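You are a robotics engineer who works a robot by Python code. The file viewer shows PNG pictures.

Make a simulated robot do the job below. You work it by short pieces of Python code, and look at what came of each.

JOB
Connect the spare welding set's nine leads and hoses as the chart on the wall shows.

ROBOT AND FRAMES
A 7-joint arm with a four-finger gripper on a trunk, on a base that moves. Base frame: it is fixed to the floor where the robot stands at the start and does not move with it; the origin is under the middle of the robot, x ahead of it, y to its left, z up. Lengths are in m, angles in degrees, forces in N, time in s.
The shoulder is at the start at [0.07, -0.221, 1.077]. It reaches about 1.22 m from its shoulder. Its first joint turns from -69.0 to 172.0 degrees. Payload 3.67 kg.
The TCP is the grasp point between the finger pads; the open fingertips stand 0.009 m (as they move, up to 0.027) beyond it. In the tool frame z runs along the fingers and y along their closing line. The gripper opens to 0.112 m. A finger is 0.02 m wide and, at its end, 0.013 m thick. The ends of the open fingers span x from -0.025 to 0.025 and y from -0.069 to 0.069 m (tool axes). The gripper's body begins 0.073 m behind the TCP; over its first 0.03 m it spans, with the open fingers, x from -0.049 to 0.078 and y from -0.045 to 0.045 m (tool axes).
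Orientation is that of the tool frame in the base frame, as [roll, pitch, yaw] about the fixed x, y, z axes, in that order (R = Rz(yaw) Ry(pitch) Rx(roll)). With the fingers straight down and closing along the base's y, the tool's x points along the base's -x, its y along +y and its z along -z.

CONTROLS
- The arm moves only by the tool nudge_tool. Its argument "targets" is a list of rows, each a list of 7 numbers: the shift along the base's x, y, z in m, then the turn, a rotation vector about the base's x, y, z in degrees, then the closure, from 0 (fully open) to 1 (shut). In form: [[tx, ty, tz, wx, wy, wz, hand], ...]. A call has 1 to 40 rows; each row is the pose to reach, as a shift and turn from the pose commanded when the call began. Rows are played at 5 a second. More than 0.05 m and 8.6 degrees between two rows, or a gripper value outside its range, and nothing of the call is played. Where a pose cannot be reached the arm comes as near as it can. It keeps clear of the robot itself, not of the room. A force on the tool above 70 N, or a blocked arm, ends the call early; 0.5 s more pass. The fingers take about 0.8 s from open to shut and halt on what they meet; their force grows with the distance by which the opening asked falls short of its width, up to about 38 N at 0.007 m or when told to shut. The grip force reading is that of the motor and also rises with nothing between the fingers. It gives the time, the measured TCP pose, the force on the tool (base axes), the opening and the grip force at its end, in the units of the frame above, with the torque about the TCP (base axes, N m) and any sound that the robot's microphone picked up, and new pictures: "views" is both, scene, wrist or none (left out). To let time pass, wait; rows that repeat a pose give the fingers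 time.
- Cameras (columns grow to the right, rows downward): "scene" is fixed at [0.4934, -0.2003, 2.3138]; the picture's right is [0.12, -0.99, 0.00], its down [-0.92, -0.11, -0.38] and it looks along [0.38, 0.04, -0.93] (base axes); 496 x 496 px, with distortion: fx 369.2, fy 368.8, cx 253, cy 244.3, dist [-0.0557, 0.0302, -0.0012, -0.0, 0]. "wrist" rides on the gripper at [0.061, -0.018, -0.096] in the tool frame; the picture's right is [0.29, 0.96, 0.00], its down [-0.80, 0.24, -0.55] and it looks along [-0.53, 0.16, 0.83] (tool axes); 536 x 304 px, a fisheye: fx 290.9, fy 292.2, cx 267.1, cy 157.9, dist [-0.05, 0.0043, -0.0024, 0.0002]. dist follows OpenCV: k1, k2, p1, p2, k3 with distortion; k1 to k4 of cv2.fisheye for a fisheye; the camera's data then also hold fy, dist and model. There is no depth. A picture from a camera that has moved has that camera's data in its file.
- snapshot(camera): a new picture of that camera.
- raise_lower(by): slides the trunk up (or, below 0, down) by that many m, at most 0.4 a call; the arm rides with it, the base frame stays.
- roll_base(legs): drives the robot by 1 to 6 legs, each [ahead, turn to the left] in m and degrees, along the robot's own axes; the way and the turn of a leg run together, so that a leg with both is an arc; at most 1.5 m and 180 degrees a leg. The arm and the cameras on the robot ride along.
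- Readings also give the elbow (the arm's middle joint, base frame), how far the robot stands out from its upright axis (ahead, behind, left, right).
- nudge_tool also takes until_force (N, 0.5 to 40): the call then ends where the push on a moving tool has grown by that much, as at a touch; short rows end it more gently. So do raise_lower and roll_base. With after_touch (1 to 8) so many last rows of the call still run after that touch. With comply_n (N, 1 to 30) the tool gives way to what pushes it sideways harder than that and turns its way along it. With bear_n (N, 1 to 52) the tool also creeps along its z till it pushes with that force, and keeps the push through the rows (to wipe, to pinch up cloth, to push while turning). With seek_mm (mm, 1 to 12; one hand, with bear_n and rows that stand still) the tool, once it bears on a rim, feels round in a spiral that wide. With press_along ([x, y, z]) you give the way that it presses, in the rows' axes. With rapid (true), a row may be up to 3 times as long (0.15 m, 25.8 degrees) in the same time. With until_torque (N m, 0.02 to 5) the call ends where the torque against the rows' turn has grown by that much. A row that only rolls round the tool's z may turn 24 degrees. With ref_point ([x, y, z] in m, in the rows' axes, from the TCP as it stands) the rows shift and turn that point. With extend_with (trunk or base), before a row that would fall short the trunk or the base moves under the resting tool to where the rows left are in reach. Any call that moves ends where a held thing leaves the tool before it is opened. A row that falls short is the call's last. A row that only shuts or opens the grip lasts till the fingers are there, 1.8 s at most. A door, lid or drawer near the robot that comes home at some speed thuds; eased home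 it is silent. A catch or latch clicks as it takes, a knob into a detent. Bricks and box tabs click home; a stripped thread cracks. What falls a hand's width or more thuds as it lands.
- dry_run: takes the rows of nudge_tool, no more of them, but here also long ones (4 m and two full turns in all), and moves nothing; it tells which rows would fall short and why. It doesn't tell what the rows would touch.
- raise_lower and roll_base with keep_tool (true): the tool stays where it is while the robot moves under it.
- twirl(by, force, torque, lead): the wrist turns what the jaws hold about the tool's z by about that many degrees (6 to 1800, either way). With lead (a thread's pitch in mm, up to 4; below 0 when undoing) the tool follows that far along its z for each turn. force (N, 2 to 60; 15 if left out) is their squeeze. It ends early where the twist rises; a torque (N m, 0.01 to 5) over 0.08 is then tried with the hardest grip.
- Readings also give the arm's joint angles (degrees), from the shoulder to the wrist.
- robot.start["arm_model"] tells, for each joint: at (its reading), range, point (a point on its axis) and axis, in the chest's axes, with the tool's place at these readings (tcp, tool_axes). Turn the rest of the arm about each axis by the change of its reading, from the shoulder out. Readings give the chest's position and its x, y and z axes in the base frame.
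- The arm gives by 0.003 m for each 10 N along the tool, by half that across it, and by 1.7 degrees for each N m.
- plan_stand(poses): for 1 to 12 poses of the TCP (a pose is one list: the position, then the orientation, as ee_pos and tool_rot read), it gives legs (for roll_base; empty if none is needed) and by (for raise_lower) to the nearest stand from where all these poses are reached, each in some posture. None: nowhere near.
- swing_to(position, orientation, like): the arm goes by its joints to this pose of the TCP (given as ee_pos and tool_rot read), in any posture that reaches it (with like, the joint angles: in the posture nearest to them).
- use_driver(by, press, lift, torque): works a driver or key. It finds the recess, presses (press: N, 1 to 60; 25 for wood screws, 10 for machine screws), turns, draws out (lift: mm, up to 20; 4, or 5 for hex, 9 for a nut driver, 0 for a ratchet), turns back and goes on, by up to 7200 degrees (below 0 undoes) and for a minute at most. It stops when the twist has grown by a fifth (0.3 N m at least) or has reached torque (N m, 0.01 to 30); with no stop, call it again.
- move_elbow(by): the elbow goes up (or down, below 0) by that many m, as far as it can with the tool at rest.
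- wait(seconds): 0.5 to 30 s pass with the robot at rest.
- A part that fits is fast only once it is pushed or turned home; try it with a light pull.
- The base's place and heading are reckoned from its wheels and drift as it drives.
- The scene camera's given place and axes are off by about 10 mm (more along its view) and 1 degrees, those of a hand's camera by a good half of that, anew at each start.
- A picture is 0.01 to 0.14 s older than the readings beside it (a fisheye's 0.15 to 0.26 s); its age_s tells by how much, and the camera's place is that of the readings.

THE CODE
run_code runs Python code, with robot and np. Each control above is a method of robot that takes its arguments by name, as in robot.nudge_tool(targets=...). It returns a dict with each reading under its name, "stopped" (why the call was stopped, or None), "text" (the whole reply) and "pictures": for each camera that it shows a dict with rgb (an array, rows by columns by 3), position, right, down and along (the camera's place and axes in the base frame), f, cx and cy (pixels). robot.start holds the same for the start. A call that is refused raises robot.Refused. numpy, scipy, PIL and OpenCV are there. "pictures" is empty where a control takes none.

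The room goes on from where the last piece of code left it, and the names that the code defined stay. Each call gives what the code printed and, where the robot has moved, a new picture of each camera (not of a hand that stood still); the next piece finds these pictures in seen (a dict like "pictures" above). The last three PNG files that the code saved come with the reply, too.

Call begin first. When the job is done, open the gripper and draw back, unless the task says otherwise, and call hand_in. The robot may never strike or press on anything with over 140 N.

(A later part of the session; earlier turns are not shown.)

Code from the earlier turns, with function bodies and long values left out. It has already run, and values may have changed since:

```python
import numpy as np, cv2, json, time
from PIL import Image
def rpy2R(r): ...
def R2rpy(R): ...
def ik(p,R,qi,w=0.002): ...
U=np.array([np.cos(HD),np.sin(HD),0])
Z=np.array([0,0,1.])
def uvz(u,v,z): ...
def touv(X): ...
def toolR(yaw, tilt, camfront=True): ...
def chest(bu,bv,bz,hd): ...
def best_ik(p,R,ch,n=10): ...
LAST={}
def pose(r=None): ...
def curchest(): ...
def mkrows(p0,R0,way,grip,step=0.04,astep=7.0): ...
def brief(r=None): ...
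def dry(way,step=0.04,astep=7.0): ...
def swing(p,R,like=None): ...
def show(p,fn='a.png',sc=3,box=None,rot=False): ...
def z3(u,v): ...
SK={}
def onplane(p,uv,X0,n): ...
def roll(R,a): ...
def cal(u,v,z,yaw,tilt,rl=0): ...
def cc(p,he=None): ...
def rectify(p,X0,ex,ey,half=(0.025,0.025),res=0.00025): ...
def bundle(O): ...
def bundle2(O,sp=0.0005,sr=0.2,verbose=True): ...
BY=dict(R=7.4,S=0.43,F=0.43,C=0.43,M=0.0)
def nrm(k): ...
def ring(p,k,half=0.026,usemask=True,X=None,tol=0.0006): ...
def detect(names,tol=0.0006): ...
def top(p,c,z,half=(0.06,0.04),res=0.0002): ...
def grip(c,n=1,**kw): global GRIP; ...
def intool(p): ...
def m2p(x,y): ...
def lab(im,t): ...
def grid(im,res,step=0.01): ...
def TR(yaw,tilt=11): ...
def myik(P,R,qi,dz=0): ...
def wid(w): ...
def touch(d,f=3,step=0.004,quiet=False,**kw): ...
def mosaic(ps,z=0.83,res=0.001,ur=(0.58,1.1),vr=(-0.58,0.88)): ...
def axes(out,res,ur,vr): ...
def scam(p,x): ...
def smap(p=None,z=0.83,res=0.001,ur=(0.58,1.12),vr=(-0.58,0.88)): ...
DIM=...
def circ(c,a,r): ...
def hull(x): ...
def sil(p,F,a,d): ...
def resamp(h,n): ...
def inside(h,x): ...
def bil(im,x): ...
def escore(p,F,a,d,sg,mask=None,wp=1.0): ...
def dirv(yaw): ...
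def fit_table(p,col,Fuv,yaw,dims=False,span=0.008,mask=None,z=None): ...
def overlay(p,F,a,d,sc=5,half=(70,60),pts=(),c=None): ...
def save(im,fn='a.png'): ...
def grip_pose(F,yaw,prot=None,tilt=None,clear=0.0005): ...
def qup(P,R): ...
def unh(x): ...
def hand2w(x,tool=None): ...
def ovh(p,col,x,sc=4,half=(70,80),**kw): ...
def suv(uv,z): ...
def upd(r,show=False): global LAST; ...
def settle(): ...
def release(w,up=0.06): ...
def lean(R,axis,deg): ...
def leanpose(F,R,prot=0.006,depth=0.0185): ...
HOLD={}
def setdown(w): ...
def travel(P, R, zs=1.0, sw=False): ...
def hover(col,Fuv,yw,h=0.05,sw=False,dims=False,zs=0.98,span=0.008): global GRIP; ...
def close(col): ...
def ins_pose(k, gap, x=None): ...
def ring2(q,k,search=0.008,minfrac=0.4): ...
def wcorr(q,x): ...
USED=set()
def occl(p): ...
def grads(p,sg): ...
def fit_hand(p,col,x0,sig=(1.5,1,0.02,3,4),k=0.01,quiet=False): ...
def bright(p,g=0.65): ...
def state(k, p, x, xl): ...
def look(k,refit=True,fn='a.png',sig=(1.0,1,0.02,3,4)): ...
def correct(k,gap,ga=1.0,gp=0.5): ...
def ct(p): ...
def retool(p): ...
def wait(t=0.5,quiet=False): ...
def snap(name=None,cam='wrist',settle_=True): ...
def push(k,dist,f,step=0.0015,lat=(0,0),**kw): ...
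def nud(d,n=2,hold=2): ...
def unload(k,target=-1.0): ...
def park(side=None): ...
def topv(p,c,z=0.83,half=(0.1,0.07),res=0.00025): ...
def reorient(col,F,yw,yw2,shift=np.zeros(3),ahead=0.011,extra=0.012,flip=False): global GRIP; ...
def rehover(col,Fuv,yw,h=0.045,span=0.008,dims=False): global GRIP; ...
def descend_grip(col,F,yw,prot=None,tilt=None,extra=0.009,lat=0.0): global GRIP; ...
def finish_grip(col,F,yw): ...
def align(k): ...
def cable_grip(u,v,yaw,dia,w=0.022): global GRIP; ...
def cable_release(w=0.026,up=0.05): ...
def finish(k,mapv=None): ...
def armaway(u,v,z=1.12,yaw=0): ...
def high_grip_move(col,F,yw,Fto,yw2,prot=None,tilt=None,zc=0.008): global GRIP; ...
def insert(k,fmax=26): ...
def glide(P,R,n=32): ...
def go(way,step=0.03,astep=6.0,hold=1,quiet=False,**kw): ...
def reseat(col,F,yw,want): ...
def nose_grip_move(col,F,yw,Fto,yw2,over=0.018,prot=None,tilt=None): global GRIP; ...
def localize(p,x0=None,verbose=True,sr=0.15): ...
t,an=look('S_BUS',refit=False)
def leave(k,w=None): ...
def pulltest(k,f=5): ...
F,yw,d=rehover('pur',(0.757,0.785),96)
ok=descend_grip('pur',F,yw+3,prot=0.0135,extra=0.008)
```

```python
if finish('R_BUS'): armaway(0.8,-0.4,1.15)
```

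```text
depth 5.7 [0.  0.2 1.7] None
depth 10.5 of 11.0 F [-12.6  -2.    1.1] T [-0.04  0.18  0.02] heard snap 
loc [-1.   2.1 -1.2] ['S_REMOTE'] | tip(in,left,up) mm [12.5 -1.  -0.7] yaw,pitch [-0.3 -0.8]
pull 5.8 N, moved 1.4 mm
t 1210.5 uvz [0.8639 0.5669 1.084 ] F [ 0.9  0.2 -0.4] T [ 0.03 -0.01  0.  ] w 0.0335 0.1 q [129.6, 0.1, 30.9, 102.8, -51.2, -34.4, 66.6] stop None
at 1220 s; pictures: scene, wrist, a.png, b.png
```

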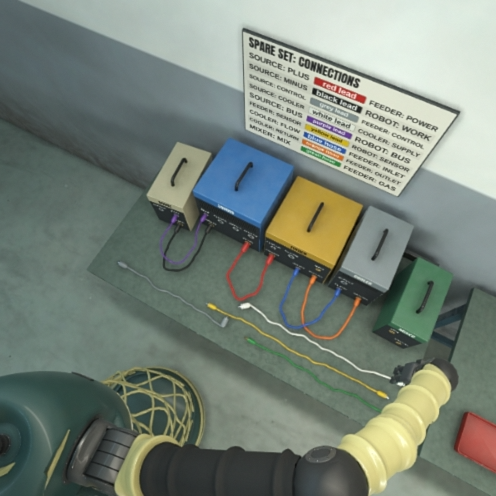

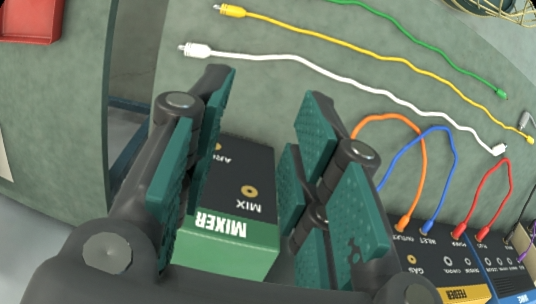

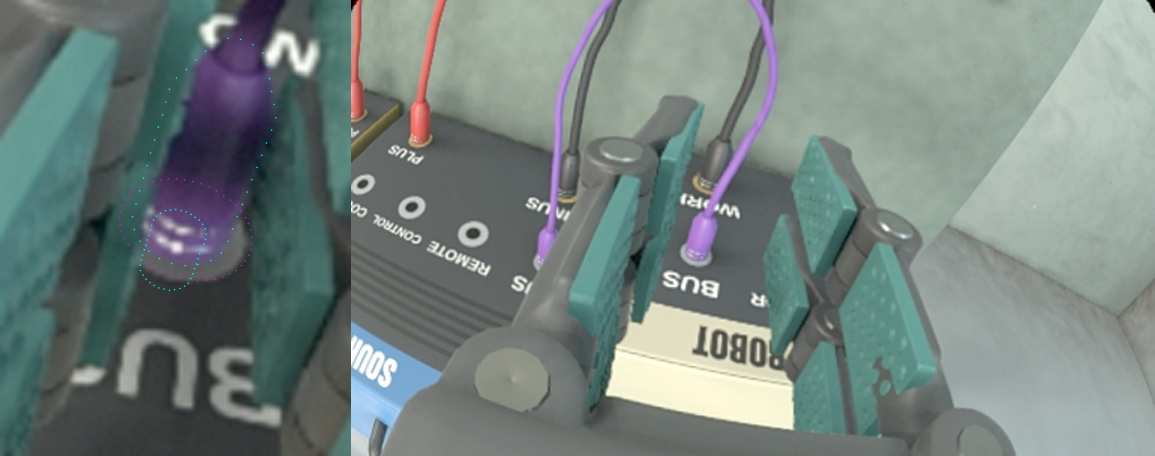

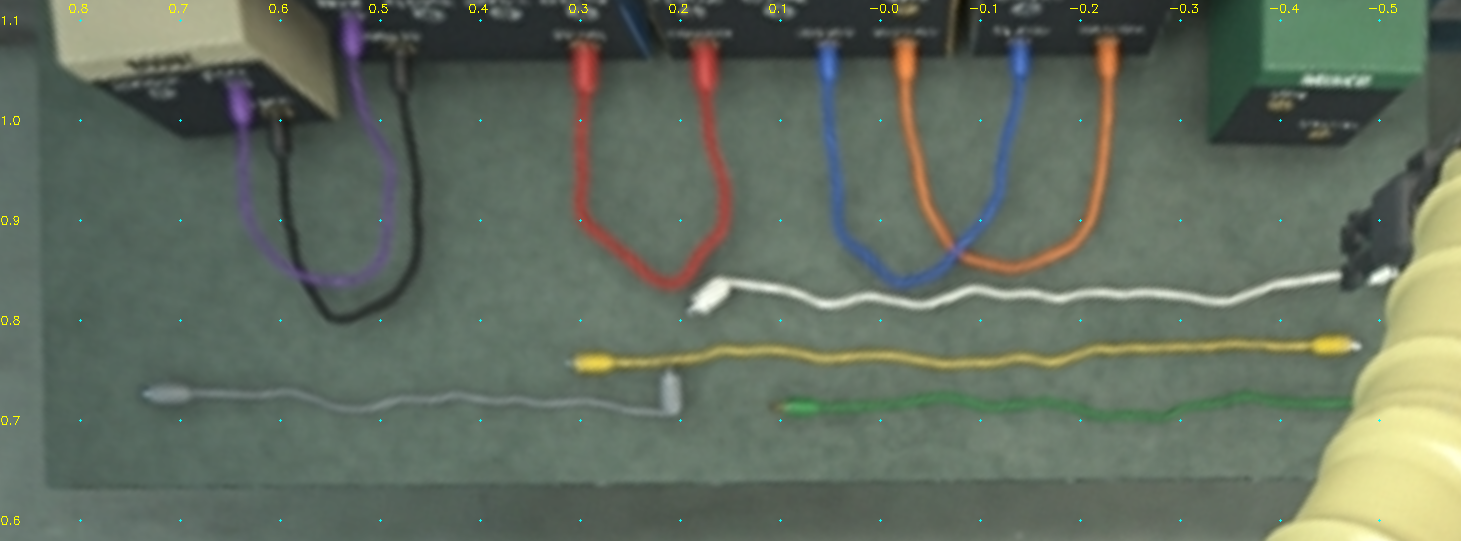

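```python
F,yw,d=hover('yel',(0.758,0.303),90,sw=True,dims=True)
```

```text
t 1225.1 uvz [0.758  0.2633 1.15  ] F [-0.5  0.1  0.5] T [ 0.   -0.03  0.02] w 0.0446 0.1 q [141.1, 50.0, 29.6, 129.3, -70.8, -51.7, -23.1] stop None 
t 1229.0 uvz [0.758  0.2617 0.9012] F [-0.7  0.5 -0.5] T [-0.02 -0.01 -0.01] w 0.0447 0.1 q [114.5, 41.7, 25.1, 122.2, -98.9, -32.6, -6.4] stop None 
fit yel F [0.7587 0.3022 0.83  ] yaw 90.9 score 5.28 [ 7.9 28.4  8.   4.   4.1  3.1]
at 1229 s; pictures: scene, wrist, a.png
```

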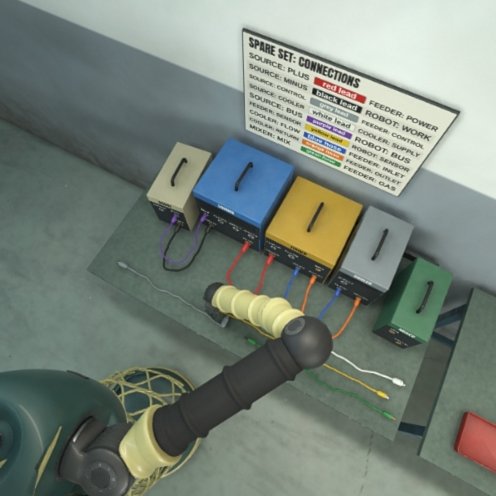

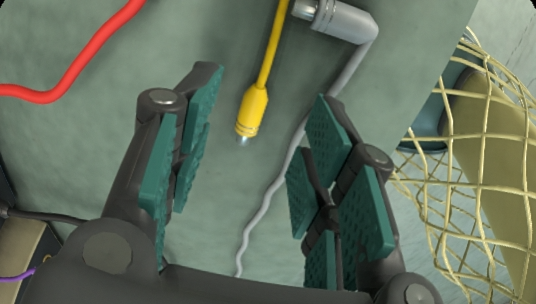

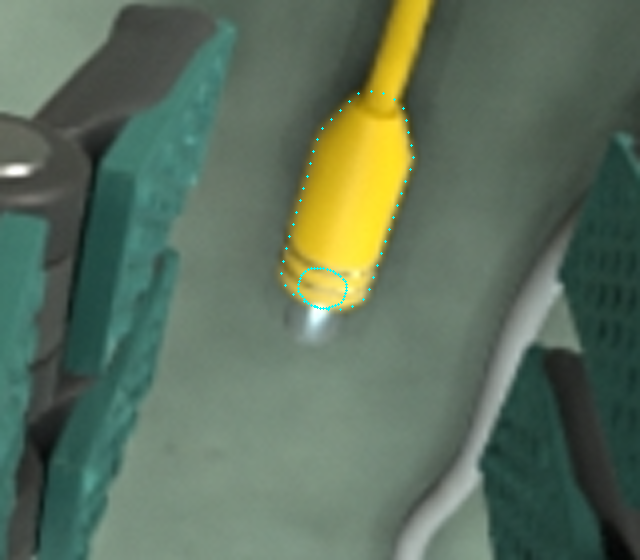

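```python
DIM['yel']=list(DIM['pur'])
F,yw,d=fit_table(snap(),'yel',touv(F)[:2],yw,span=0.002)
ok=descend_grip('yel',F,yw,prot=0.013)
if ok:
    P,R=ins_pose('R_SENSOR',0.025)
    go([(uvz(0.765,0.30,0.97),TR(90,14)),(uvz(0.79,0.55,1.06),TR(80,16))],step=0.016,astep=4)
    go([(uvz(0.85,0.65,1.04),TR(40,12)),(uvz(0.89,0.65,1.0),TR(14,9)),(P,R)],step=0.012,astep=4)
    align('R_SENSOR')
```

```text
fit yel F [0.7586 0.3025 0.8295] yaw 91.0 score 4.91 
down err [-0.2 -0.7 -0.2] touched
fit yel F [0.7572 0.3037 0.8295] yaw 91.0 score 4.71 
w 0.0159 37.0 rose 0.4
hand [ 28.03   0.07 -20.6    0.     0.45] score 3.89
x0 [ 27.4   0.  -20.6   0.    0. ] hm -21.2 tilt 7.9
t 1246.5 uvz [0.7896 0.551  1.0602] F [ 0.2 -0.  -1.1] T [-0.01  0.02 -0.03] w 0.0159 38.2 q [118.8, 20.9, 45.6, 114.8, -78.5, -34.7, 10.7] stop None 
t 1252.3 uvz [0.906  0.6438 0.9811] F [0.6 0.1 0. ] T [-0.01  0.02 -0.02] w 0.0159 37.2 q [112.2, -1.0, 38.7, 87.3, -65.1, -42.3, 73.7] stop None 
hand [ 28.73   0.03 -20.6   -0.53   1.41] score 3.97
loc [-1.4  1.8 -1.5] ['R_SENSOR'] | tip(in,left,up) mm [-24.4   1.2  -2.3] yaw,pitch [ 1.1 -0.5]
hand [ 28.79  -0.04 -20.6   -0.05   0.82] score 4.40
loc [-1.9  1.9 -2.1] ['R_SENSOR'] | tip(in,left,up) mm [-7.7 -0.6  1.7] yaw,pitch [-0.5  0.3]
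hand [ 28.18  -0.21 -20.6    1.57   1.45] score 4.37
loc [-1.8  1.9 -1.9] ['R_SENSOR'] | tip(in,left,up) mm [-6.1 -0.1  0.7] yaw,pitch [0.1 2. ]
t 1255.1 uvz [0.9235 0.6478 0.9828] F [ 0.6 -0.9 -1.4] T [ 0.02 -0.01  0.04] w 0.0159 37.6 q [111.4, -1.1, 38.6, 84.5, -64.0, -43.0, 72.4] stop None
at 1255 s; pictures: scene, wrist, a.png
```

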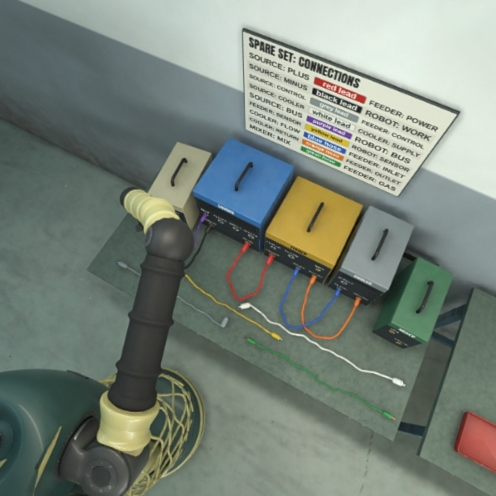

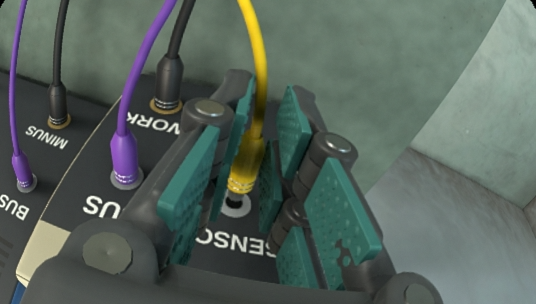

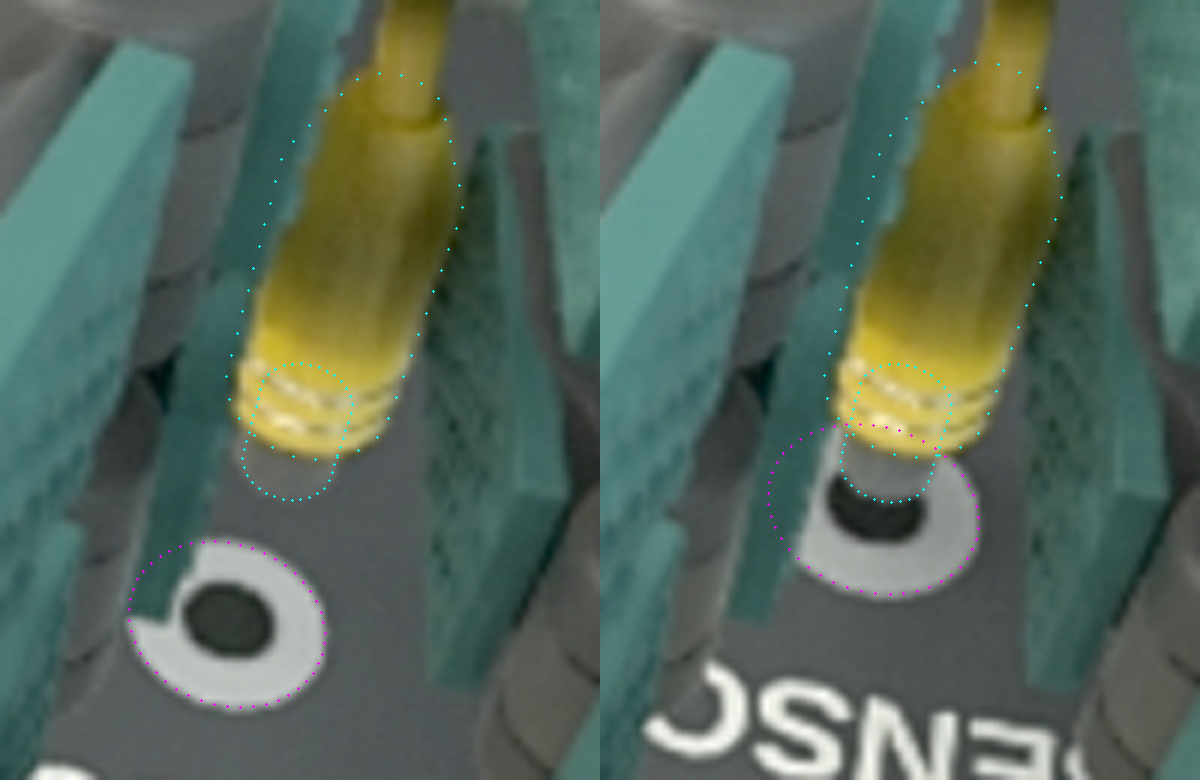

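```python
HOLD['st'][0][2]=0.3
if finish('R_SENSOR'): armaway(0.8,-0.4,1.15)
```

```text
depth 6.9 [-1.3 -0.5 -0.8] None
depth 12.6 of 11.0 F [-12.8  -2.   -0.8] T [-0.04  0.27 -0.01] heard snap 
no rings
loc [-1.8  1.9 -1.9] [] | tip(in,left,up) mm [11.3  0.6  0.4] yaw,pitch [-0.   1.4]
pull 7.1 N, moved -0.4 mm
t 1279.8 uvz [0.8532 0.636  1.08  ] F [ 0.9 -0.5  0.9] T [ 0.02  0.01 -0.03] w 0.0341 0.1 q [123.1, 0.9, 41.2, 97.8, -61.7, -43.8, 77.6] stop None
at 1290 s; pictures: scene, wrist, a.png, b.png
```

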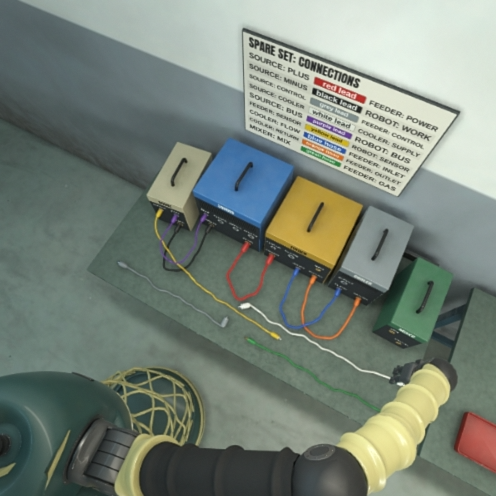

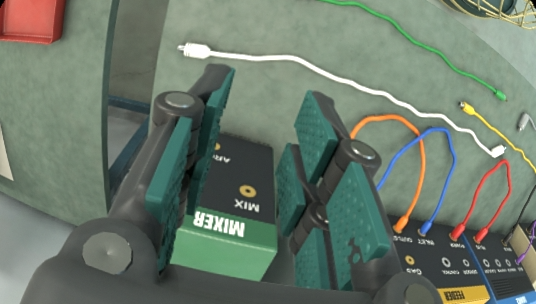

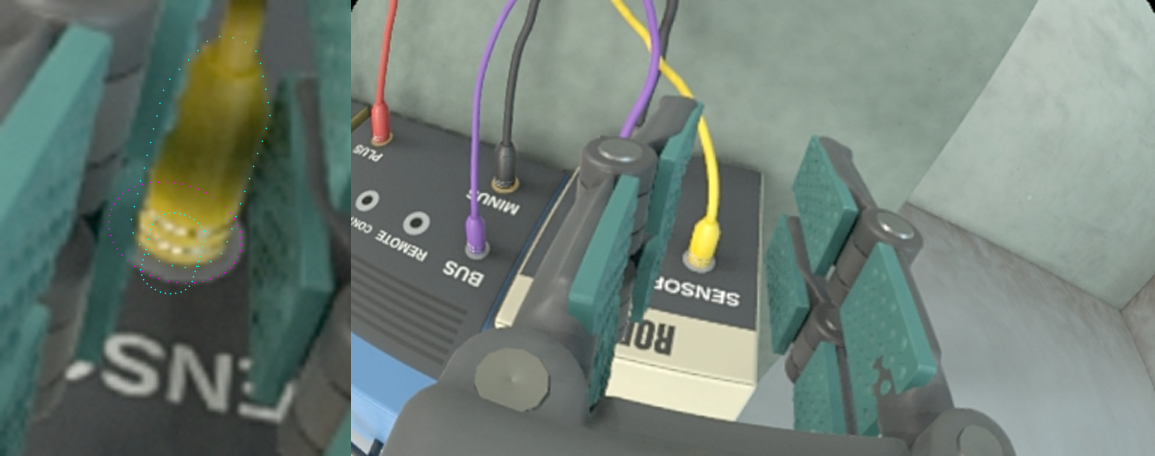

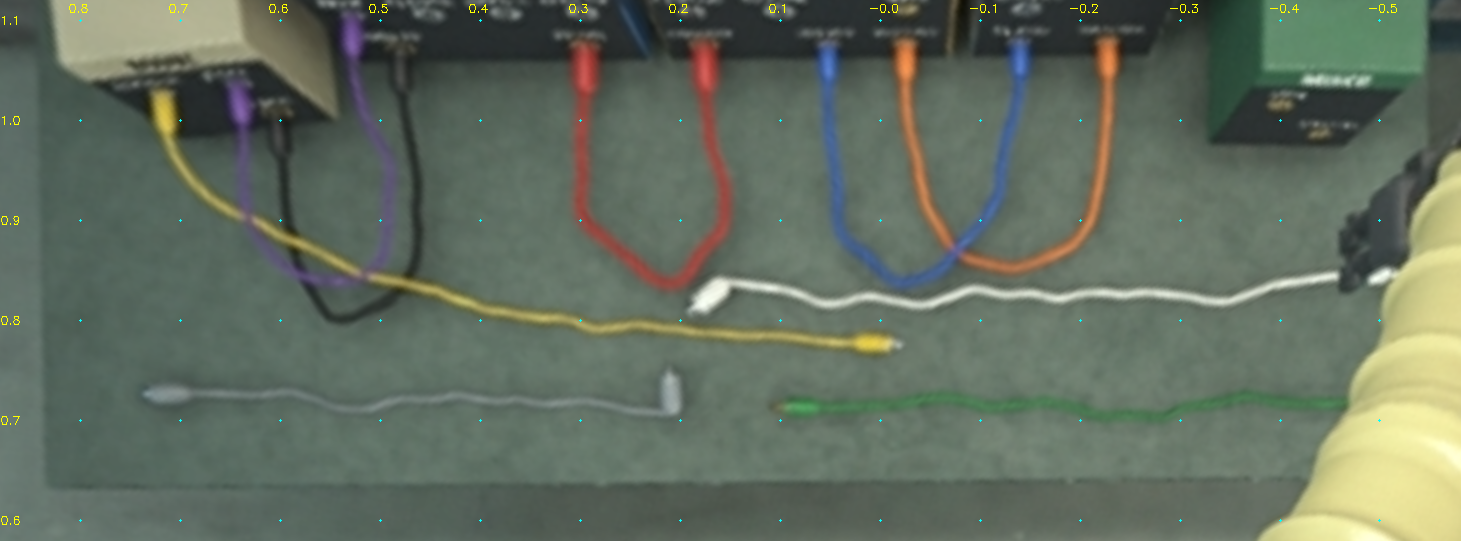

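```python
F,yw,d=hover('yel',(0.777,-0.011),-92,sw=True);save(np.array(Image.open('a.png'))[::2,::2],'b.png')
ok=descend_grip('yel',F,yw,prot=0.013)
if ok:
    P,R=ins_pose('F_SENSOR',0.025)
    go([(uvz(0.79,0.04,0.96),TR(-85,14)),(uvz(0.89,0.11,1.02),TR(-48,14)),(uvz(0.96,0.16,1.0),TR(-10,9)),(P,R)],step=0.012,astep=4)
    align('F_SENSOR')
```

```text
t 1297.0 uvz [0.7787 0.0311 1.1519] F [ 0.6 -1.  -0.2] T [0.03 0.   0.  ] w 0.0446 0.2 q [147.7, 2.0, -27.8, 124.6, 12.2, -24.3, 66.8] stop None 
t 1301.1 uvz [0.7793 0.0295 0.8978] F [0.1 0.4 0.5] T [ 0.01  0.   -0.01] w 0.0446 0.1 q [121.6, 13.4, -18.2, 117.5, 16.5, -2.4, 65.4] stop None 
fit yel F [ 0.7769 -0.0111  0.8295] yaw -91.6 score 4.82 
down err [-1.7 -0.6  1. ] touched
fit yel F [ 0.7771 -0.0113  0.8295] yaw -91.1 score 4.77 
w 0.0156 33.8 rose -0.1
hand [ 22.99  -0.48 -20.6    0.    -0.21] score 4.18
x0 [ 23.7   0.  -20.6   0.    0. ] hm -20.7 tilt 7.9
t 1318.3 uvz [0.9837 0.1702 0.9803] F [-0.1 -0.4 -0.7] T [ 0.02  0.04 -0.03] w 0.0156 33.6 q [125.6, 15.6, -2.0, 99.2, -22.0, -18.4, 16.2] stop None 
hand [ 23.32  -0.39 -20.6   -1.12  -2.03] score 4.02
loc [-1.4  2.1 -1.6] ['S_CONTROL', 'F_SENSOR', 'F_CONTROL', 'F_GAS', 'S_REMOTE'] | tip(in,left,up) mm [-25.6  -0.3  -3. ] yaw,pitch [-2. -1.]
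hand [ 23.1   -0.44 -20.6    0.79  -0.68] score 4.40
loc [-1.6  1.8 -1.4] ['S_CONTROL', 'F_SENSOR', 'F_CONTROL', 'S_REMOTE'] | tip(in,left,up) mm [-7.8  0.2  1. ] yaw,pitch [1.2 1.2]
hand [ 23.16  -0.42 -20.6    0.63  -0.68] score 4.40
loc [ 0.1  2.1 -2.1] ['S_CONTROL', 'F_SENSOR', 'F_CONTROL', 'S_REMOTE'] | tip(in,left,up) mm [-4.7  0.8  0.2] yaw,pitch [0.7 1.2]
hand [ 23.01  -0.41 -20.6    0.89  -0.44] score 4.39
loc [-1.   2.  -1.4] ['S_CONTROL', 'F_SENSOR', 'F_CONTROL', 'S_REMOTE'] | tip(in,left,up) mm [-5.4 -0.6  0.4] yaw,pitch [0.5 0.9]
t 1322.5 uvz [1.0044 0.1684 0.9847] F [ 0.8 -0.6 -0.2] T [ 0.01  0.02 -0.01] w 0.0156 33.1 q [124.6, 16.6, -0.9, 95.9, -22.2, -21.0, 14.6] stop None
at 1323 s; pictures: scene, wrist, b.png, a.png
```

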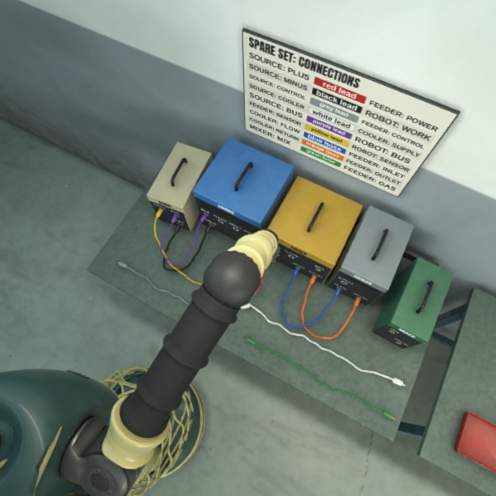

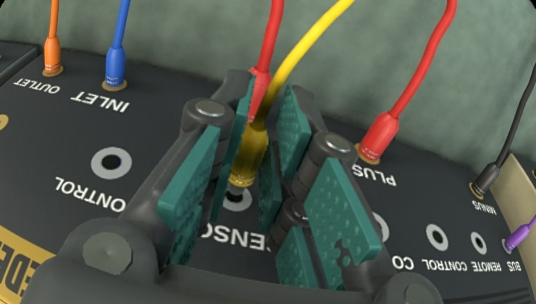

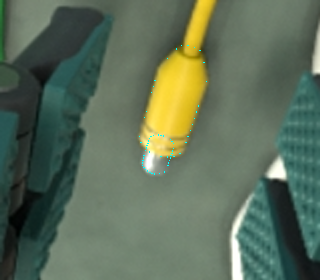

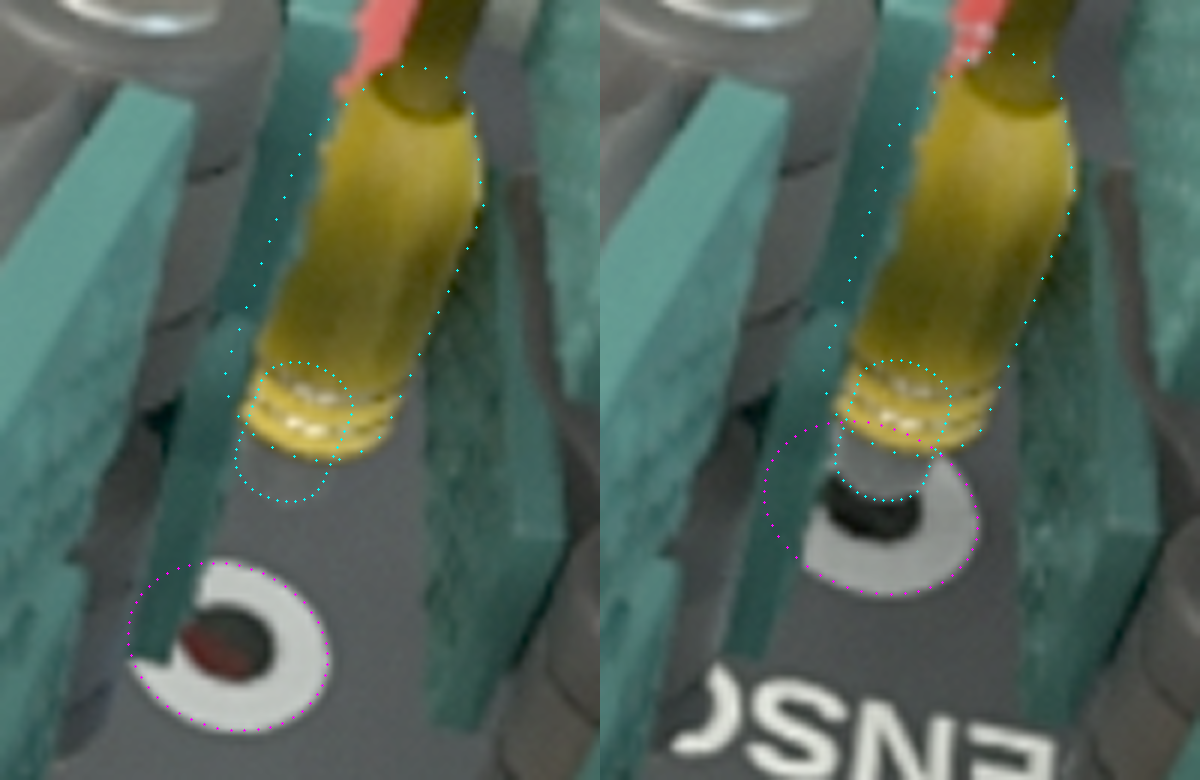

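```python
if finish('F_SENSOR'): armaway(0.8,-0.4,1.15)
```

```text
depth 5.5 [ 0.3 -1.3 -1.3] None
depth 12.2 of 11.0 F [-13.6   0.6   1.5] T [0.02 0.21 0.01] heard snap 
loc [-1.4  2.2 -1.1] ['S_CONTROL', 'S_COOLER', 'F_CONTROL', 'S_REMOTE'] | tip(in,left,up) mm [11.8  0.2 -0.1] yaw,pitch [0.5 0.3]
pull 6.0 N, moved -0.1 mm
t 1344.1 uvz [0.9319 0.1663 1.0825] F [-0.2  0.5  0.5] T [-0.01 -0.03  0.  ] w 0.0335 0.1 q [138.5, 15.3, -4.4, 109.2, -21.3, -21.2, 14.6] stop None
at 1353 s; pictures: scene, wrist, a.png, b.png
```

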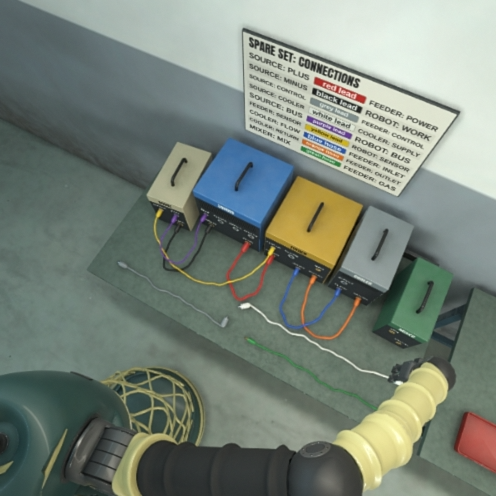

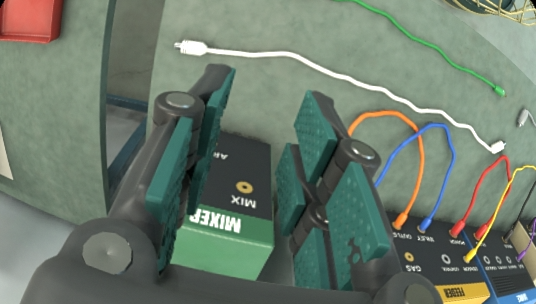

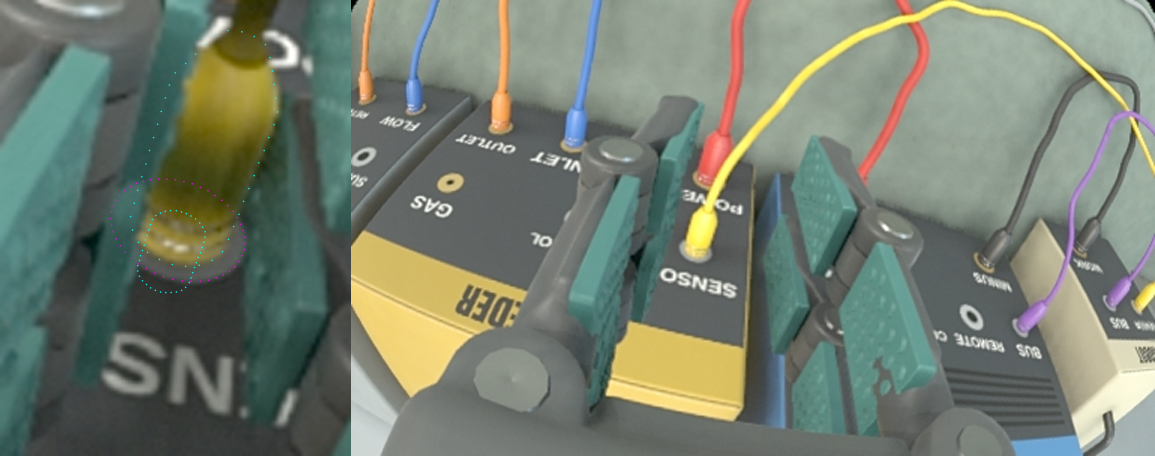

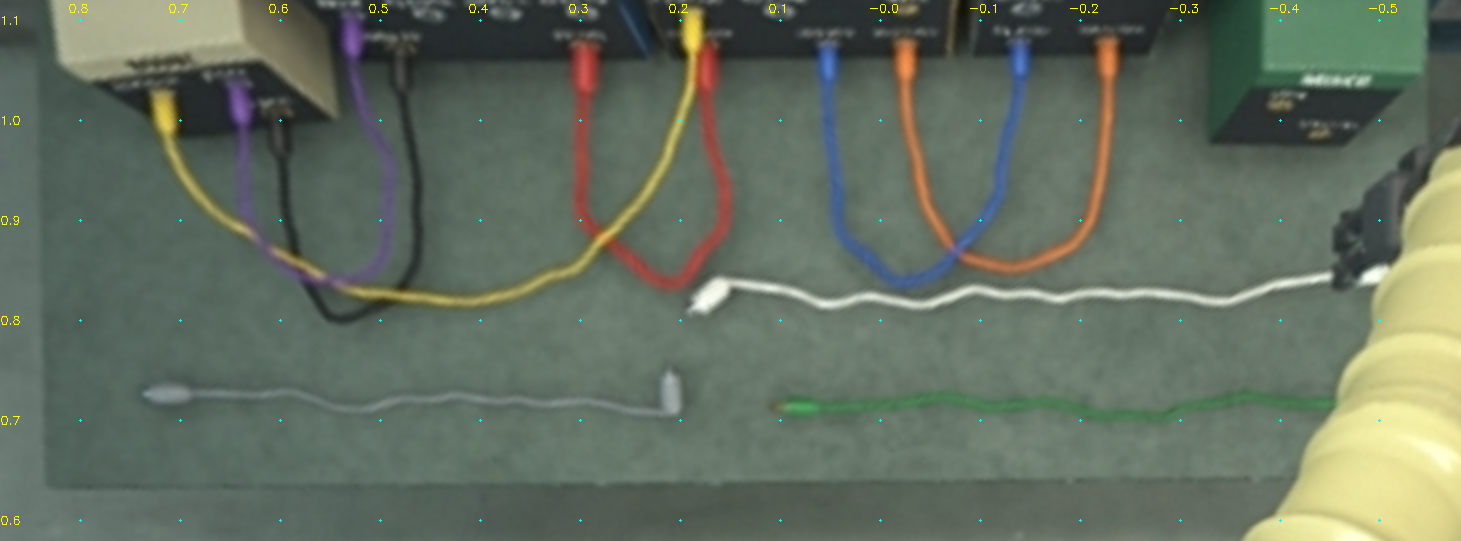

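```python
save(smap())
```

```text
at 1353 s; pictures: a.png
```

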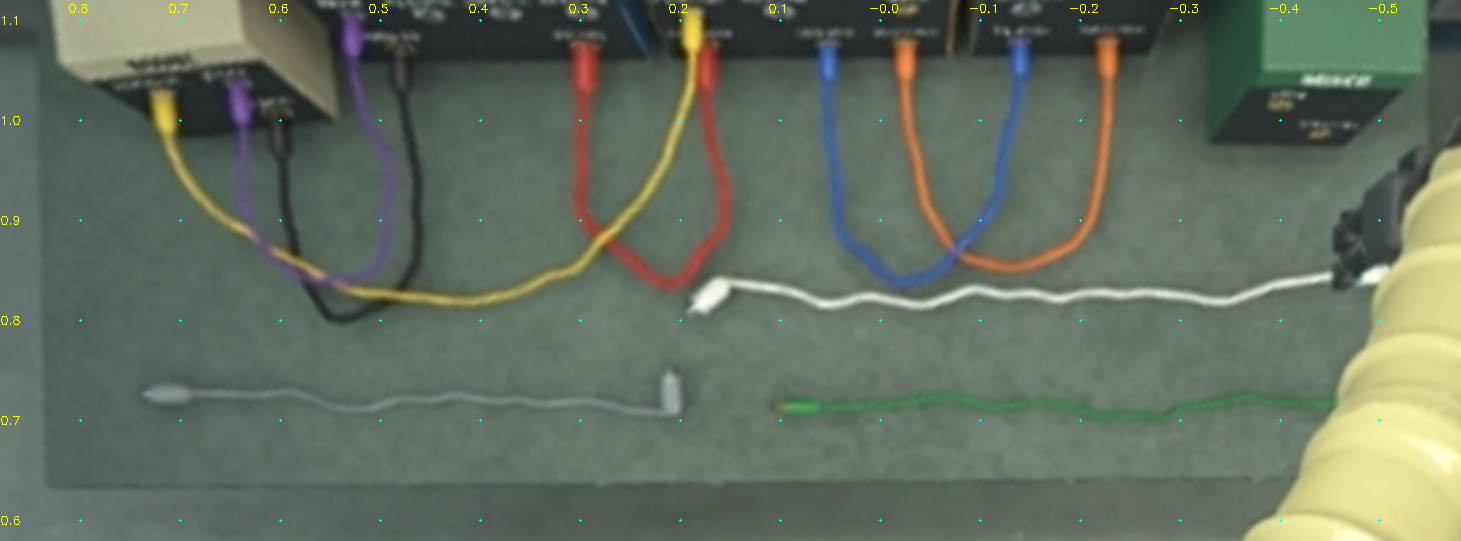

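```python
print({k:np.round(v,4) for k,v in DIM.items()})
print({k:touv(v).round(4) for k,v in SK.items()},USED,BY)
```

```text
{'wht': array([0.0104, 0.029 , 0.009 , 0.005 , 0.0058, 0.0116]), 'gry': array([0.01  , 0.0303, 0.008 , 0.0045, 0.0062, 0.0116]), 'pur': array([0.008 , 0.0276, 0.009 , 0.004 , 0.0045, 0.011 ]), 'yel': array([0.008 , 0.0276, 0.009 , 0.004 , 0.0045, 0.011 ]), 'org': array([0.0083, 0.0262, 0.008 , 0.005 , 0.003 , 0.0156]), 'blu': array([0.0083, 0.0262, 0.008 , 0.005 , 0.003 , 0.0156]), 'grn': array([0.0075, 0.026 , 0.008 , 0.0042, 0.003 , 0.015 ]), 'red': array([0.0109, 0.0376, 0.008 , 0.006 , 0.004 , 0.0181]), 'blk': array([0.0109, 0.0376, 0.008 , 0.006 , 0.004 , 0.0181])}
{'R_BUS': array([0.9918, 0.586 , 0.9612]), 'R_WORK': array([0.9916, 0.5862, 0.8762]), 'S_MINUS': array([1.0546, 0.466 , 0.8762]), 'S_CONTROL': array([1.0557, 0.3404, 0.9615]), 'S_COOLER': array([1.056 , 0.2703, 0.9616]), 'F_SENSOR': array([1.0567, 0.1703, 0.9616]), 'F_CONTROL': array([1.0574, 0.0903, 0.9617]), 'F_GAS': array([ 1.0583, -0.0246,  0.9616]), 'F_POWER': array([1.0566, 0.1706, 0.8768]), 'F_INLET': array([1.0577, 0.0505, 0.8767]), 'F_OUTLET': array([ 1.0583, -0.0245,  0.8766]), 'C_SUPPLY': array([ 1.059 , -0.1343,  0.9616]), 'C_FLOW': array([ 1.059 , -0.1341,  0.8768]), 'C_RETURN': array([ 1.0599, -0.2192,  0.8765]), 'M_ARGON': array([ 0.9753, -0.4273,  0.8717]), 'R_SENSOR': array([0.9829, 0.6557, 0.9612]), 'S_REMOTE': array([1.0551, 0.4106, 0.9614]), 'S_PLUS': array([1.0559, 0.2856, 0.8765]), 'M_MIX': array([ 0.9718, -0.3656,  0.9615]), 'S_BUS': array([1.0546, 0.4809, 0.9613])} {'R_WORK', 'F_SENSOR', 'C_FLOW', 'S_MINUS', 'C_RETURN', 'S_BUS', 'F_OUTLET', 'R_BUS', 'S_PLUS', 'F_POWER', 'R_SENSOR', 'F_INLET'} {'R': 7.3, 'S': 0.43, 'F': 0.43, 'C': 0.43, 'M': -0.7}
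at 1353 s; pictures: none, as the robot has not moved
```

```python
GRIP=wid(0.045)
travel(uvz(0.826,0.10,0.92),TR(90,0),1.05,True)
p=snap();save(topv(p,(0.82,0.14),0.828,(0.1,0.1)))
F,yw,d=fit_table(p,'wht',(0.812,0.183),135,span=0.01)
```

```text
t 1360.3 uvz [0.8004 0.0993 1.1491] F [ 1.   0.2 -0.5] T [-0.03  0.03  0.  ] w 0.0449 0.0 q [150.3, 7.7, -19.2, 122.9, 7.2, -26.8, -106.2] stop None 
t 1363.6 uvz [0.8247 0.0998 0.9225] F [ 0.1 -0.3  0.7] T [-0.03  0.02  0.02] w 0.0449 0.0 q [124.9, 15.1, -11.9, 114.2, 6.7, -9.3, -105.5] stop None 
fit wht F [0.8154 0.1832 0.8319] yaw 131.6 score 4.08
at 1364 s; pictures: scene, wrist, a.png
```

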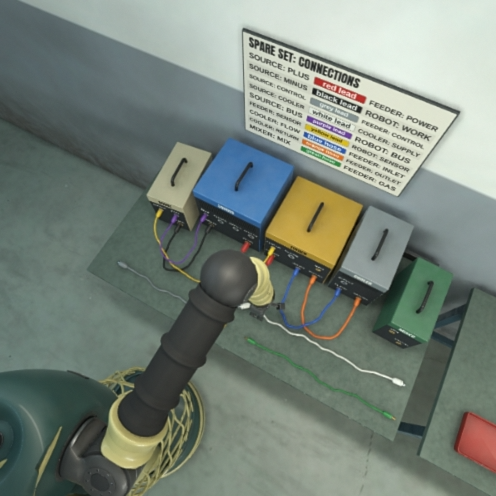

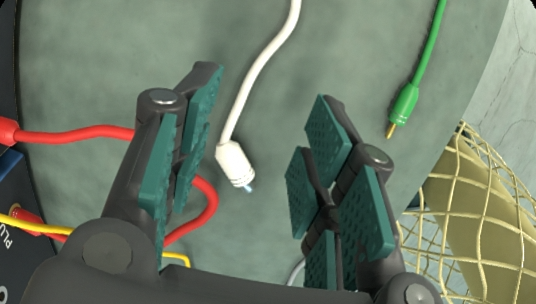

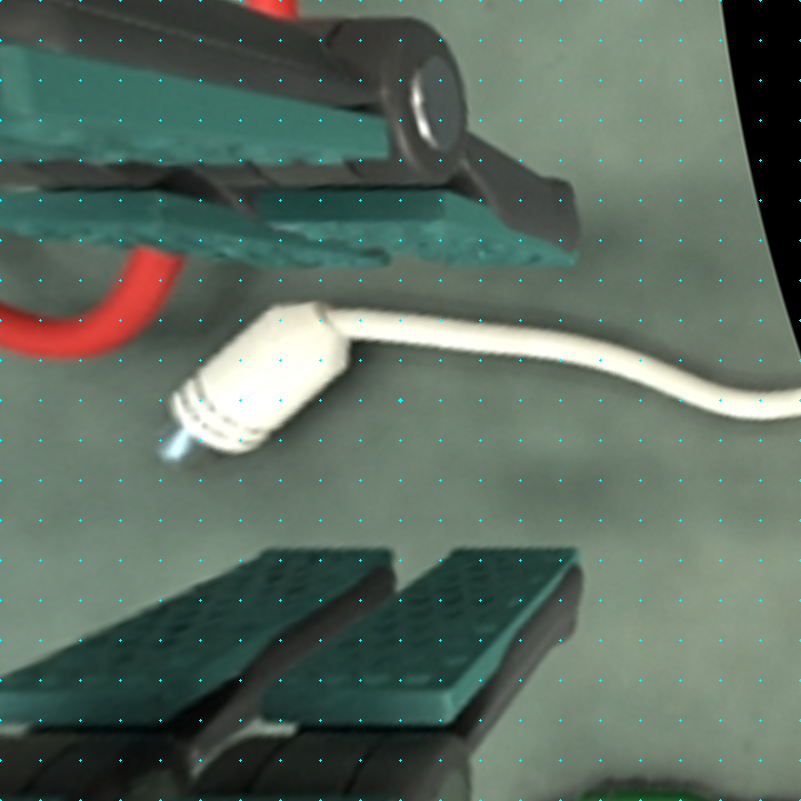

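```python
go((uvz(0.8355,0.113,0.90),TR(84,0)),step=0.015,quiet=True)
ok=cable_grip(0.8355,0.113,84,0.008,w=0.020)
if ok:
    go([(uvz(0.8355,0.113,0.851),TR(84,0)),(uvz(0.787,0.108,0.851),TR(93,0))],step=0.005,astep=2)
    p=snap();save(topv(p,(0.79,0.14),0.828,(0.1,0.1)))
```

```text
down z 0.8476
t 1374.7 uvz [0.8364 0.1126 0.8463] F [-0.4 -0.1  0.6] T [-0.01  0.01 -0.01] w 0.0063 17.8 q [116.1, 15.3, -8.7, 108.6, 9.2, -6.4, -99.9] stop None 
t 1377.9 uvz [0.7872 0.109  0.8511] F [ 0.4 -0.1  0. ] T [-0.01 -0.01  0.01] w 0.0066 18.4 q [117.8, 17.4, -8.9, 115.4, 3.2, -0.8, -104.6] stop None
at 1378 s; pictures: scene, wrist, a.png
```

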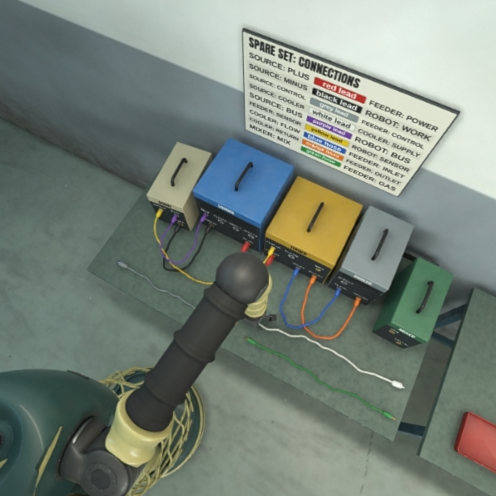

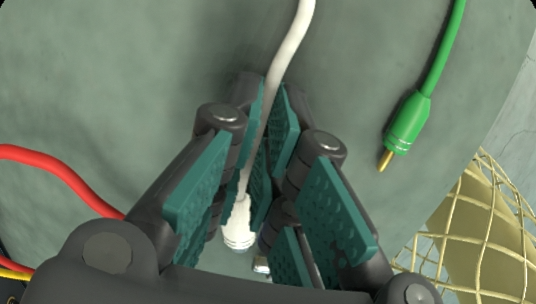

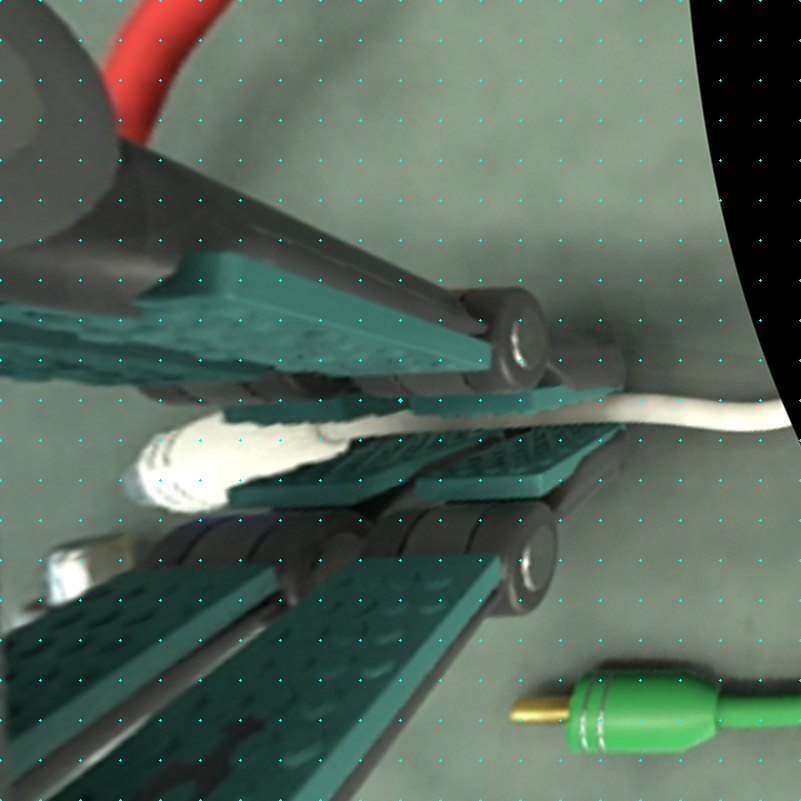

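```python
cable_release(0.026,0.05)
F,yw,d=rehover('wht',(0.772,0.195),104,span=0.012)
save(topv(snap(),(0.78,0.16),0.828,(0.1,0.1)),'b.png')
```

```text
t 1386.5 uvz [0.7869 0.1087 0.8959] F [-1.3  0.9  0.3] T [-0.03  0.01  0.  ] w 0.0264 0.0 q [123.0, 16.5, -10.5, 118.0, 2.0, -3.3, -103.7] stop None 
t 1388.3 uvz [0.7825 0.1544 0.8942] F [0.  0.5 0. ] T [-0.03 -0.    0.02] w 0.0443 0.0 q [123.2, 21.7, -4.9, 117.7, -4.5, -6.4, -109.5] stop None 
fit wht F [0.7738 0.1855 0.8319] yaw 104.9 score 3.79
at 1388 s; pictures: scene, wrist, a.png, b.png
```

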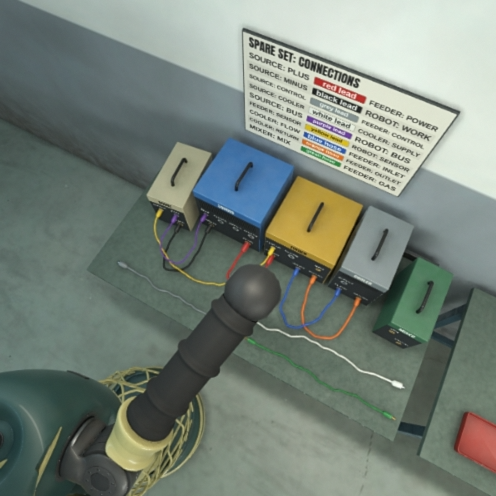

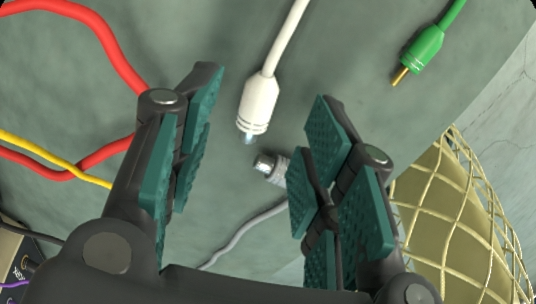

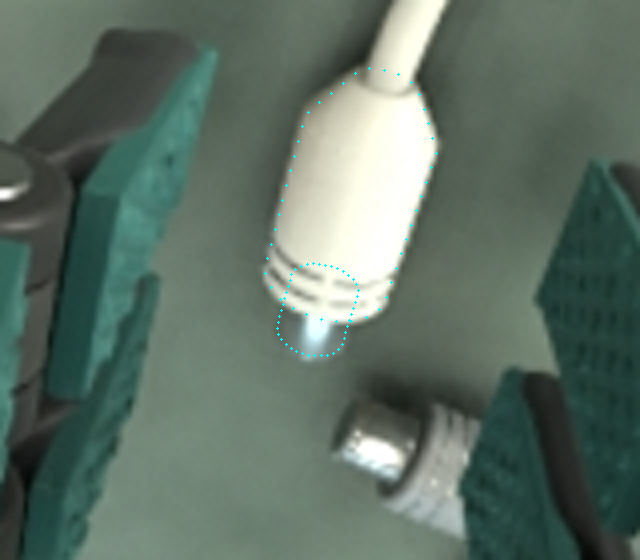

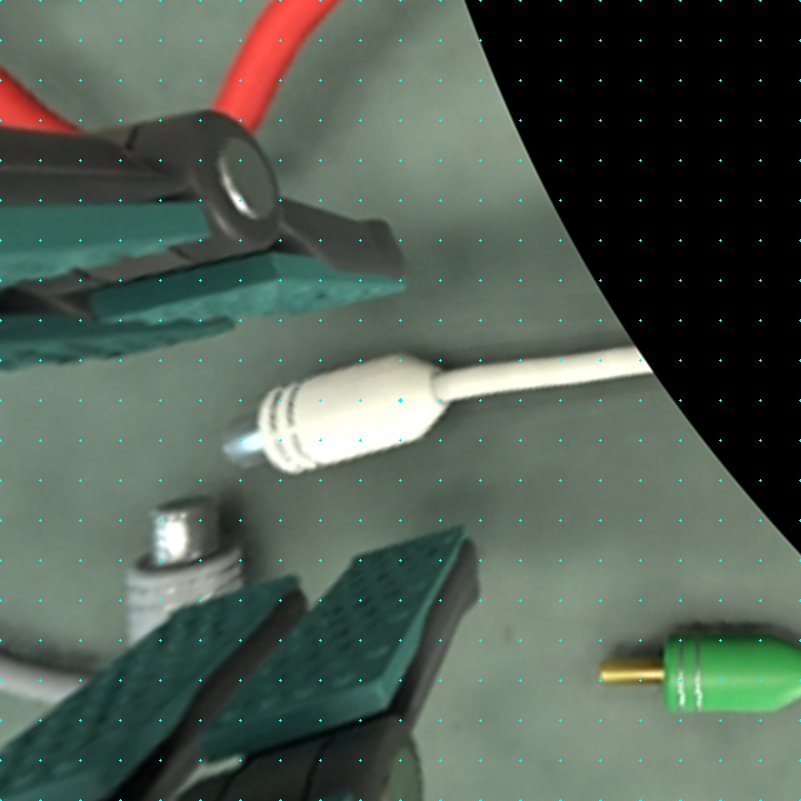

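```python
ok=descend_grip('wht',F,yw,prot=0.013,extra=0.009)
if ok:
    save(ovh(bright(HOLD['pic']),'wht',HOLD['x'],6,(50,65)));print(HOLD['x'])
```

```text
down err [-0.6  0.6  0.2] touched
fit wht F [0.7746 0.1862 0.8319] yaw 105.8 score 3.59 
w 0.0203 35.8 rose 0.1
hand [ 26.21   0.3  -18.27   0.01  -0.71] score 3.44
x0 [ 25.3   0.  -18.3   0.    0. ] hm -18.7 tilt 8.1
[ 26.214    0.2988 -18.272    0.0084  -0.7082]
at 1397 s; pictures: scene, wrist, a.png
```

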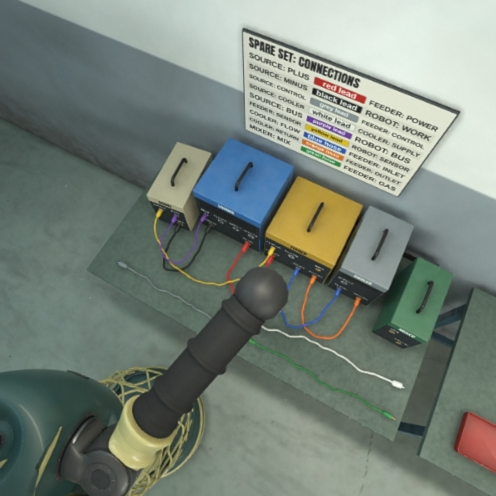

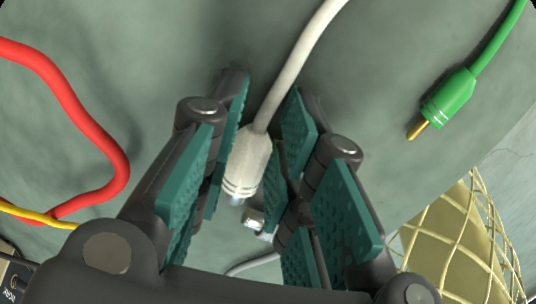

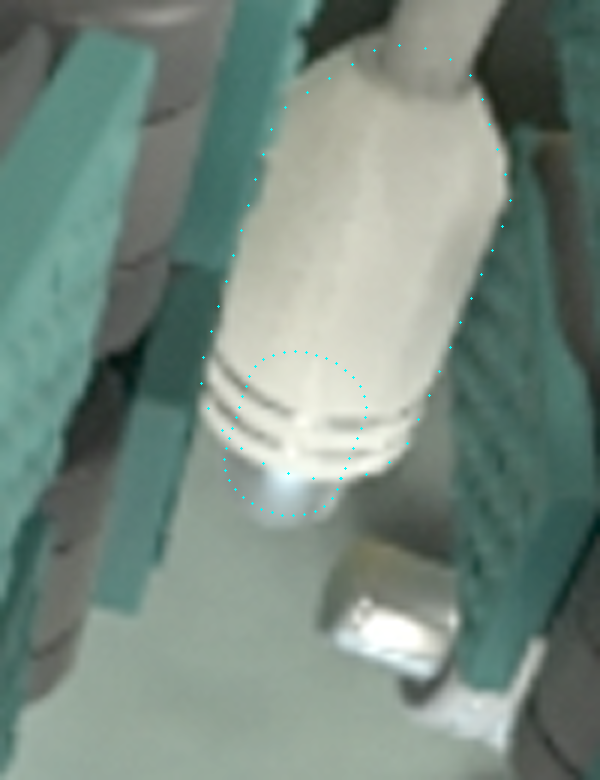

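```python
k='S_COOLER';P,R=ins_pose(k,0.025);print(touv(P))
p0,R0=pose()
way=[(p0+Z*0.04,R0),(uvz(0.82,0.20,0.98),TR(75,8)),(uvz(0.88,0.26,1.02),TR(25,8)),(P-U*0.02+Z*0.02,R),(P,R)]
dry(way)
go(way,step=0.012,astep=4)
align(k)
```

```text
[0.9782 0.2691 0.9799]
every row is in reach
t 1405.5 uvz [0.9784 0.2683 0.9793] F [-0.  -0.2 -0.4] T [-0.01  0.02  0.06] w 0.0203 35.8 q [122.3, -10.9, -15.8, 99.3, 48.5, -23.5, -33.7] stop None 
hand [ 25.98  -0.1  -18.27   9.    -1.24] score 3.58
loc [-2.1  2.1 -1.5] ['S_COOLER', 'F_CONTROL', 'S_REMOTE'] | tip(in,left,up) mm [-26.7   0.1   3.4] yaw,pitch [-0.3  9. ]
hand [ 25.97  -0.04 -18.27   6.28  -0.71] score 3.89
loc [-0.9  1.6 -1.3] ['F_CONTROL', 'S_REMOTE'] | tip(in,left,up) mm [-6.7 -0.3 -0.9] yaw,pitch [0.3 4.5]
hand [ 25.88  -0.04 -18.27   5.83  -0.65] score 3.81
loc [-1.7  1.3 -1.5] ['F_CONTROL', 'S_REMOTE'] | tip(in,left,up) mm [-5.1  0.4 -0.4] yaw,pitch [0.3 2.9]
t 1409.3 uvz [1.0001 0.2678 0.9815] F [-0.3 -0.4 -0.6] T [-0.03 -0.03  0.01] w 0.0203 35.8 q [119.8, -12.1, -19.0, 93.9, 45.9, -30.6, -29.8] stop None
at 1409 s; pictures: scene, wrist, a.png
```

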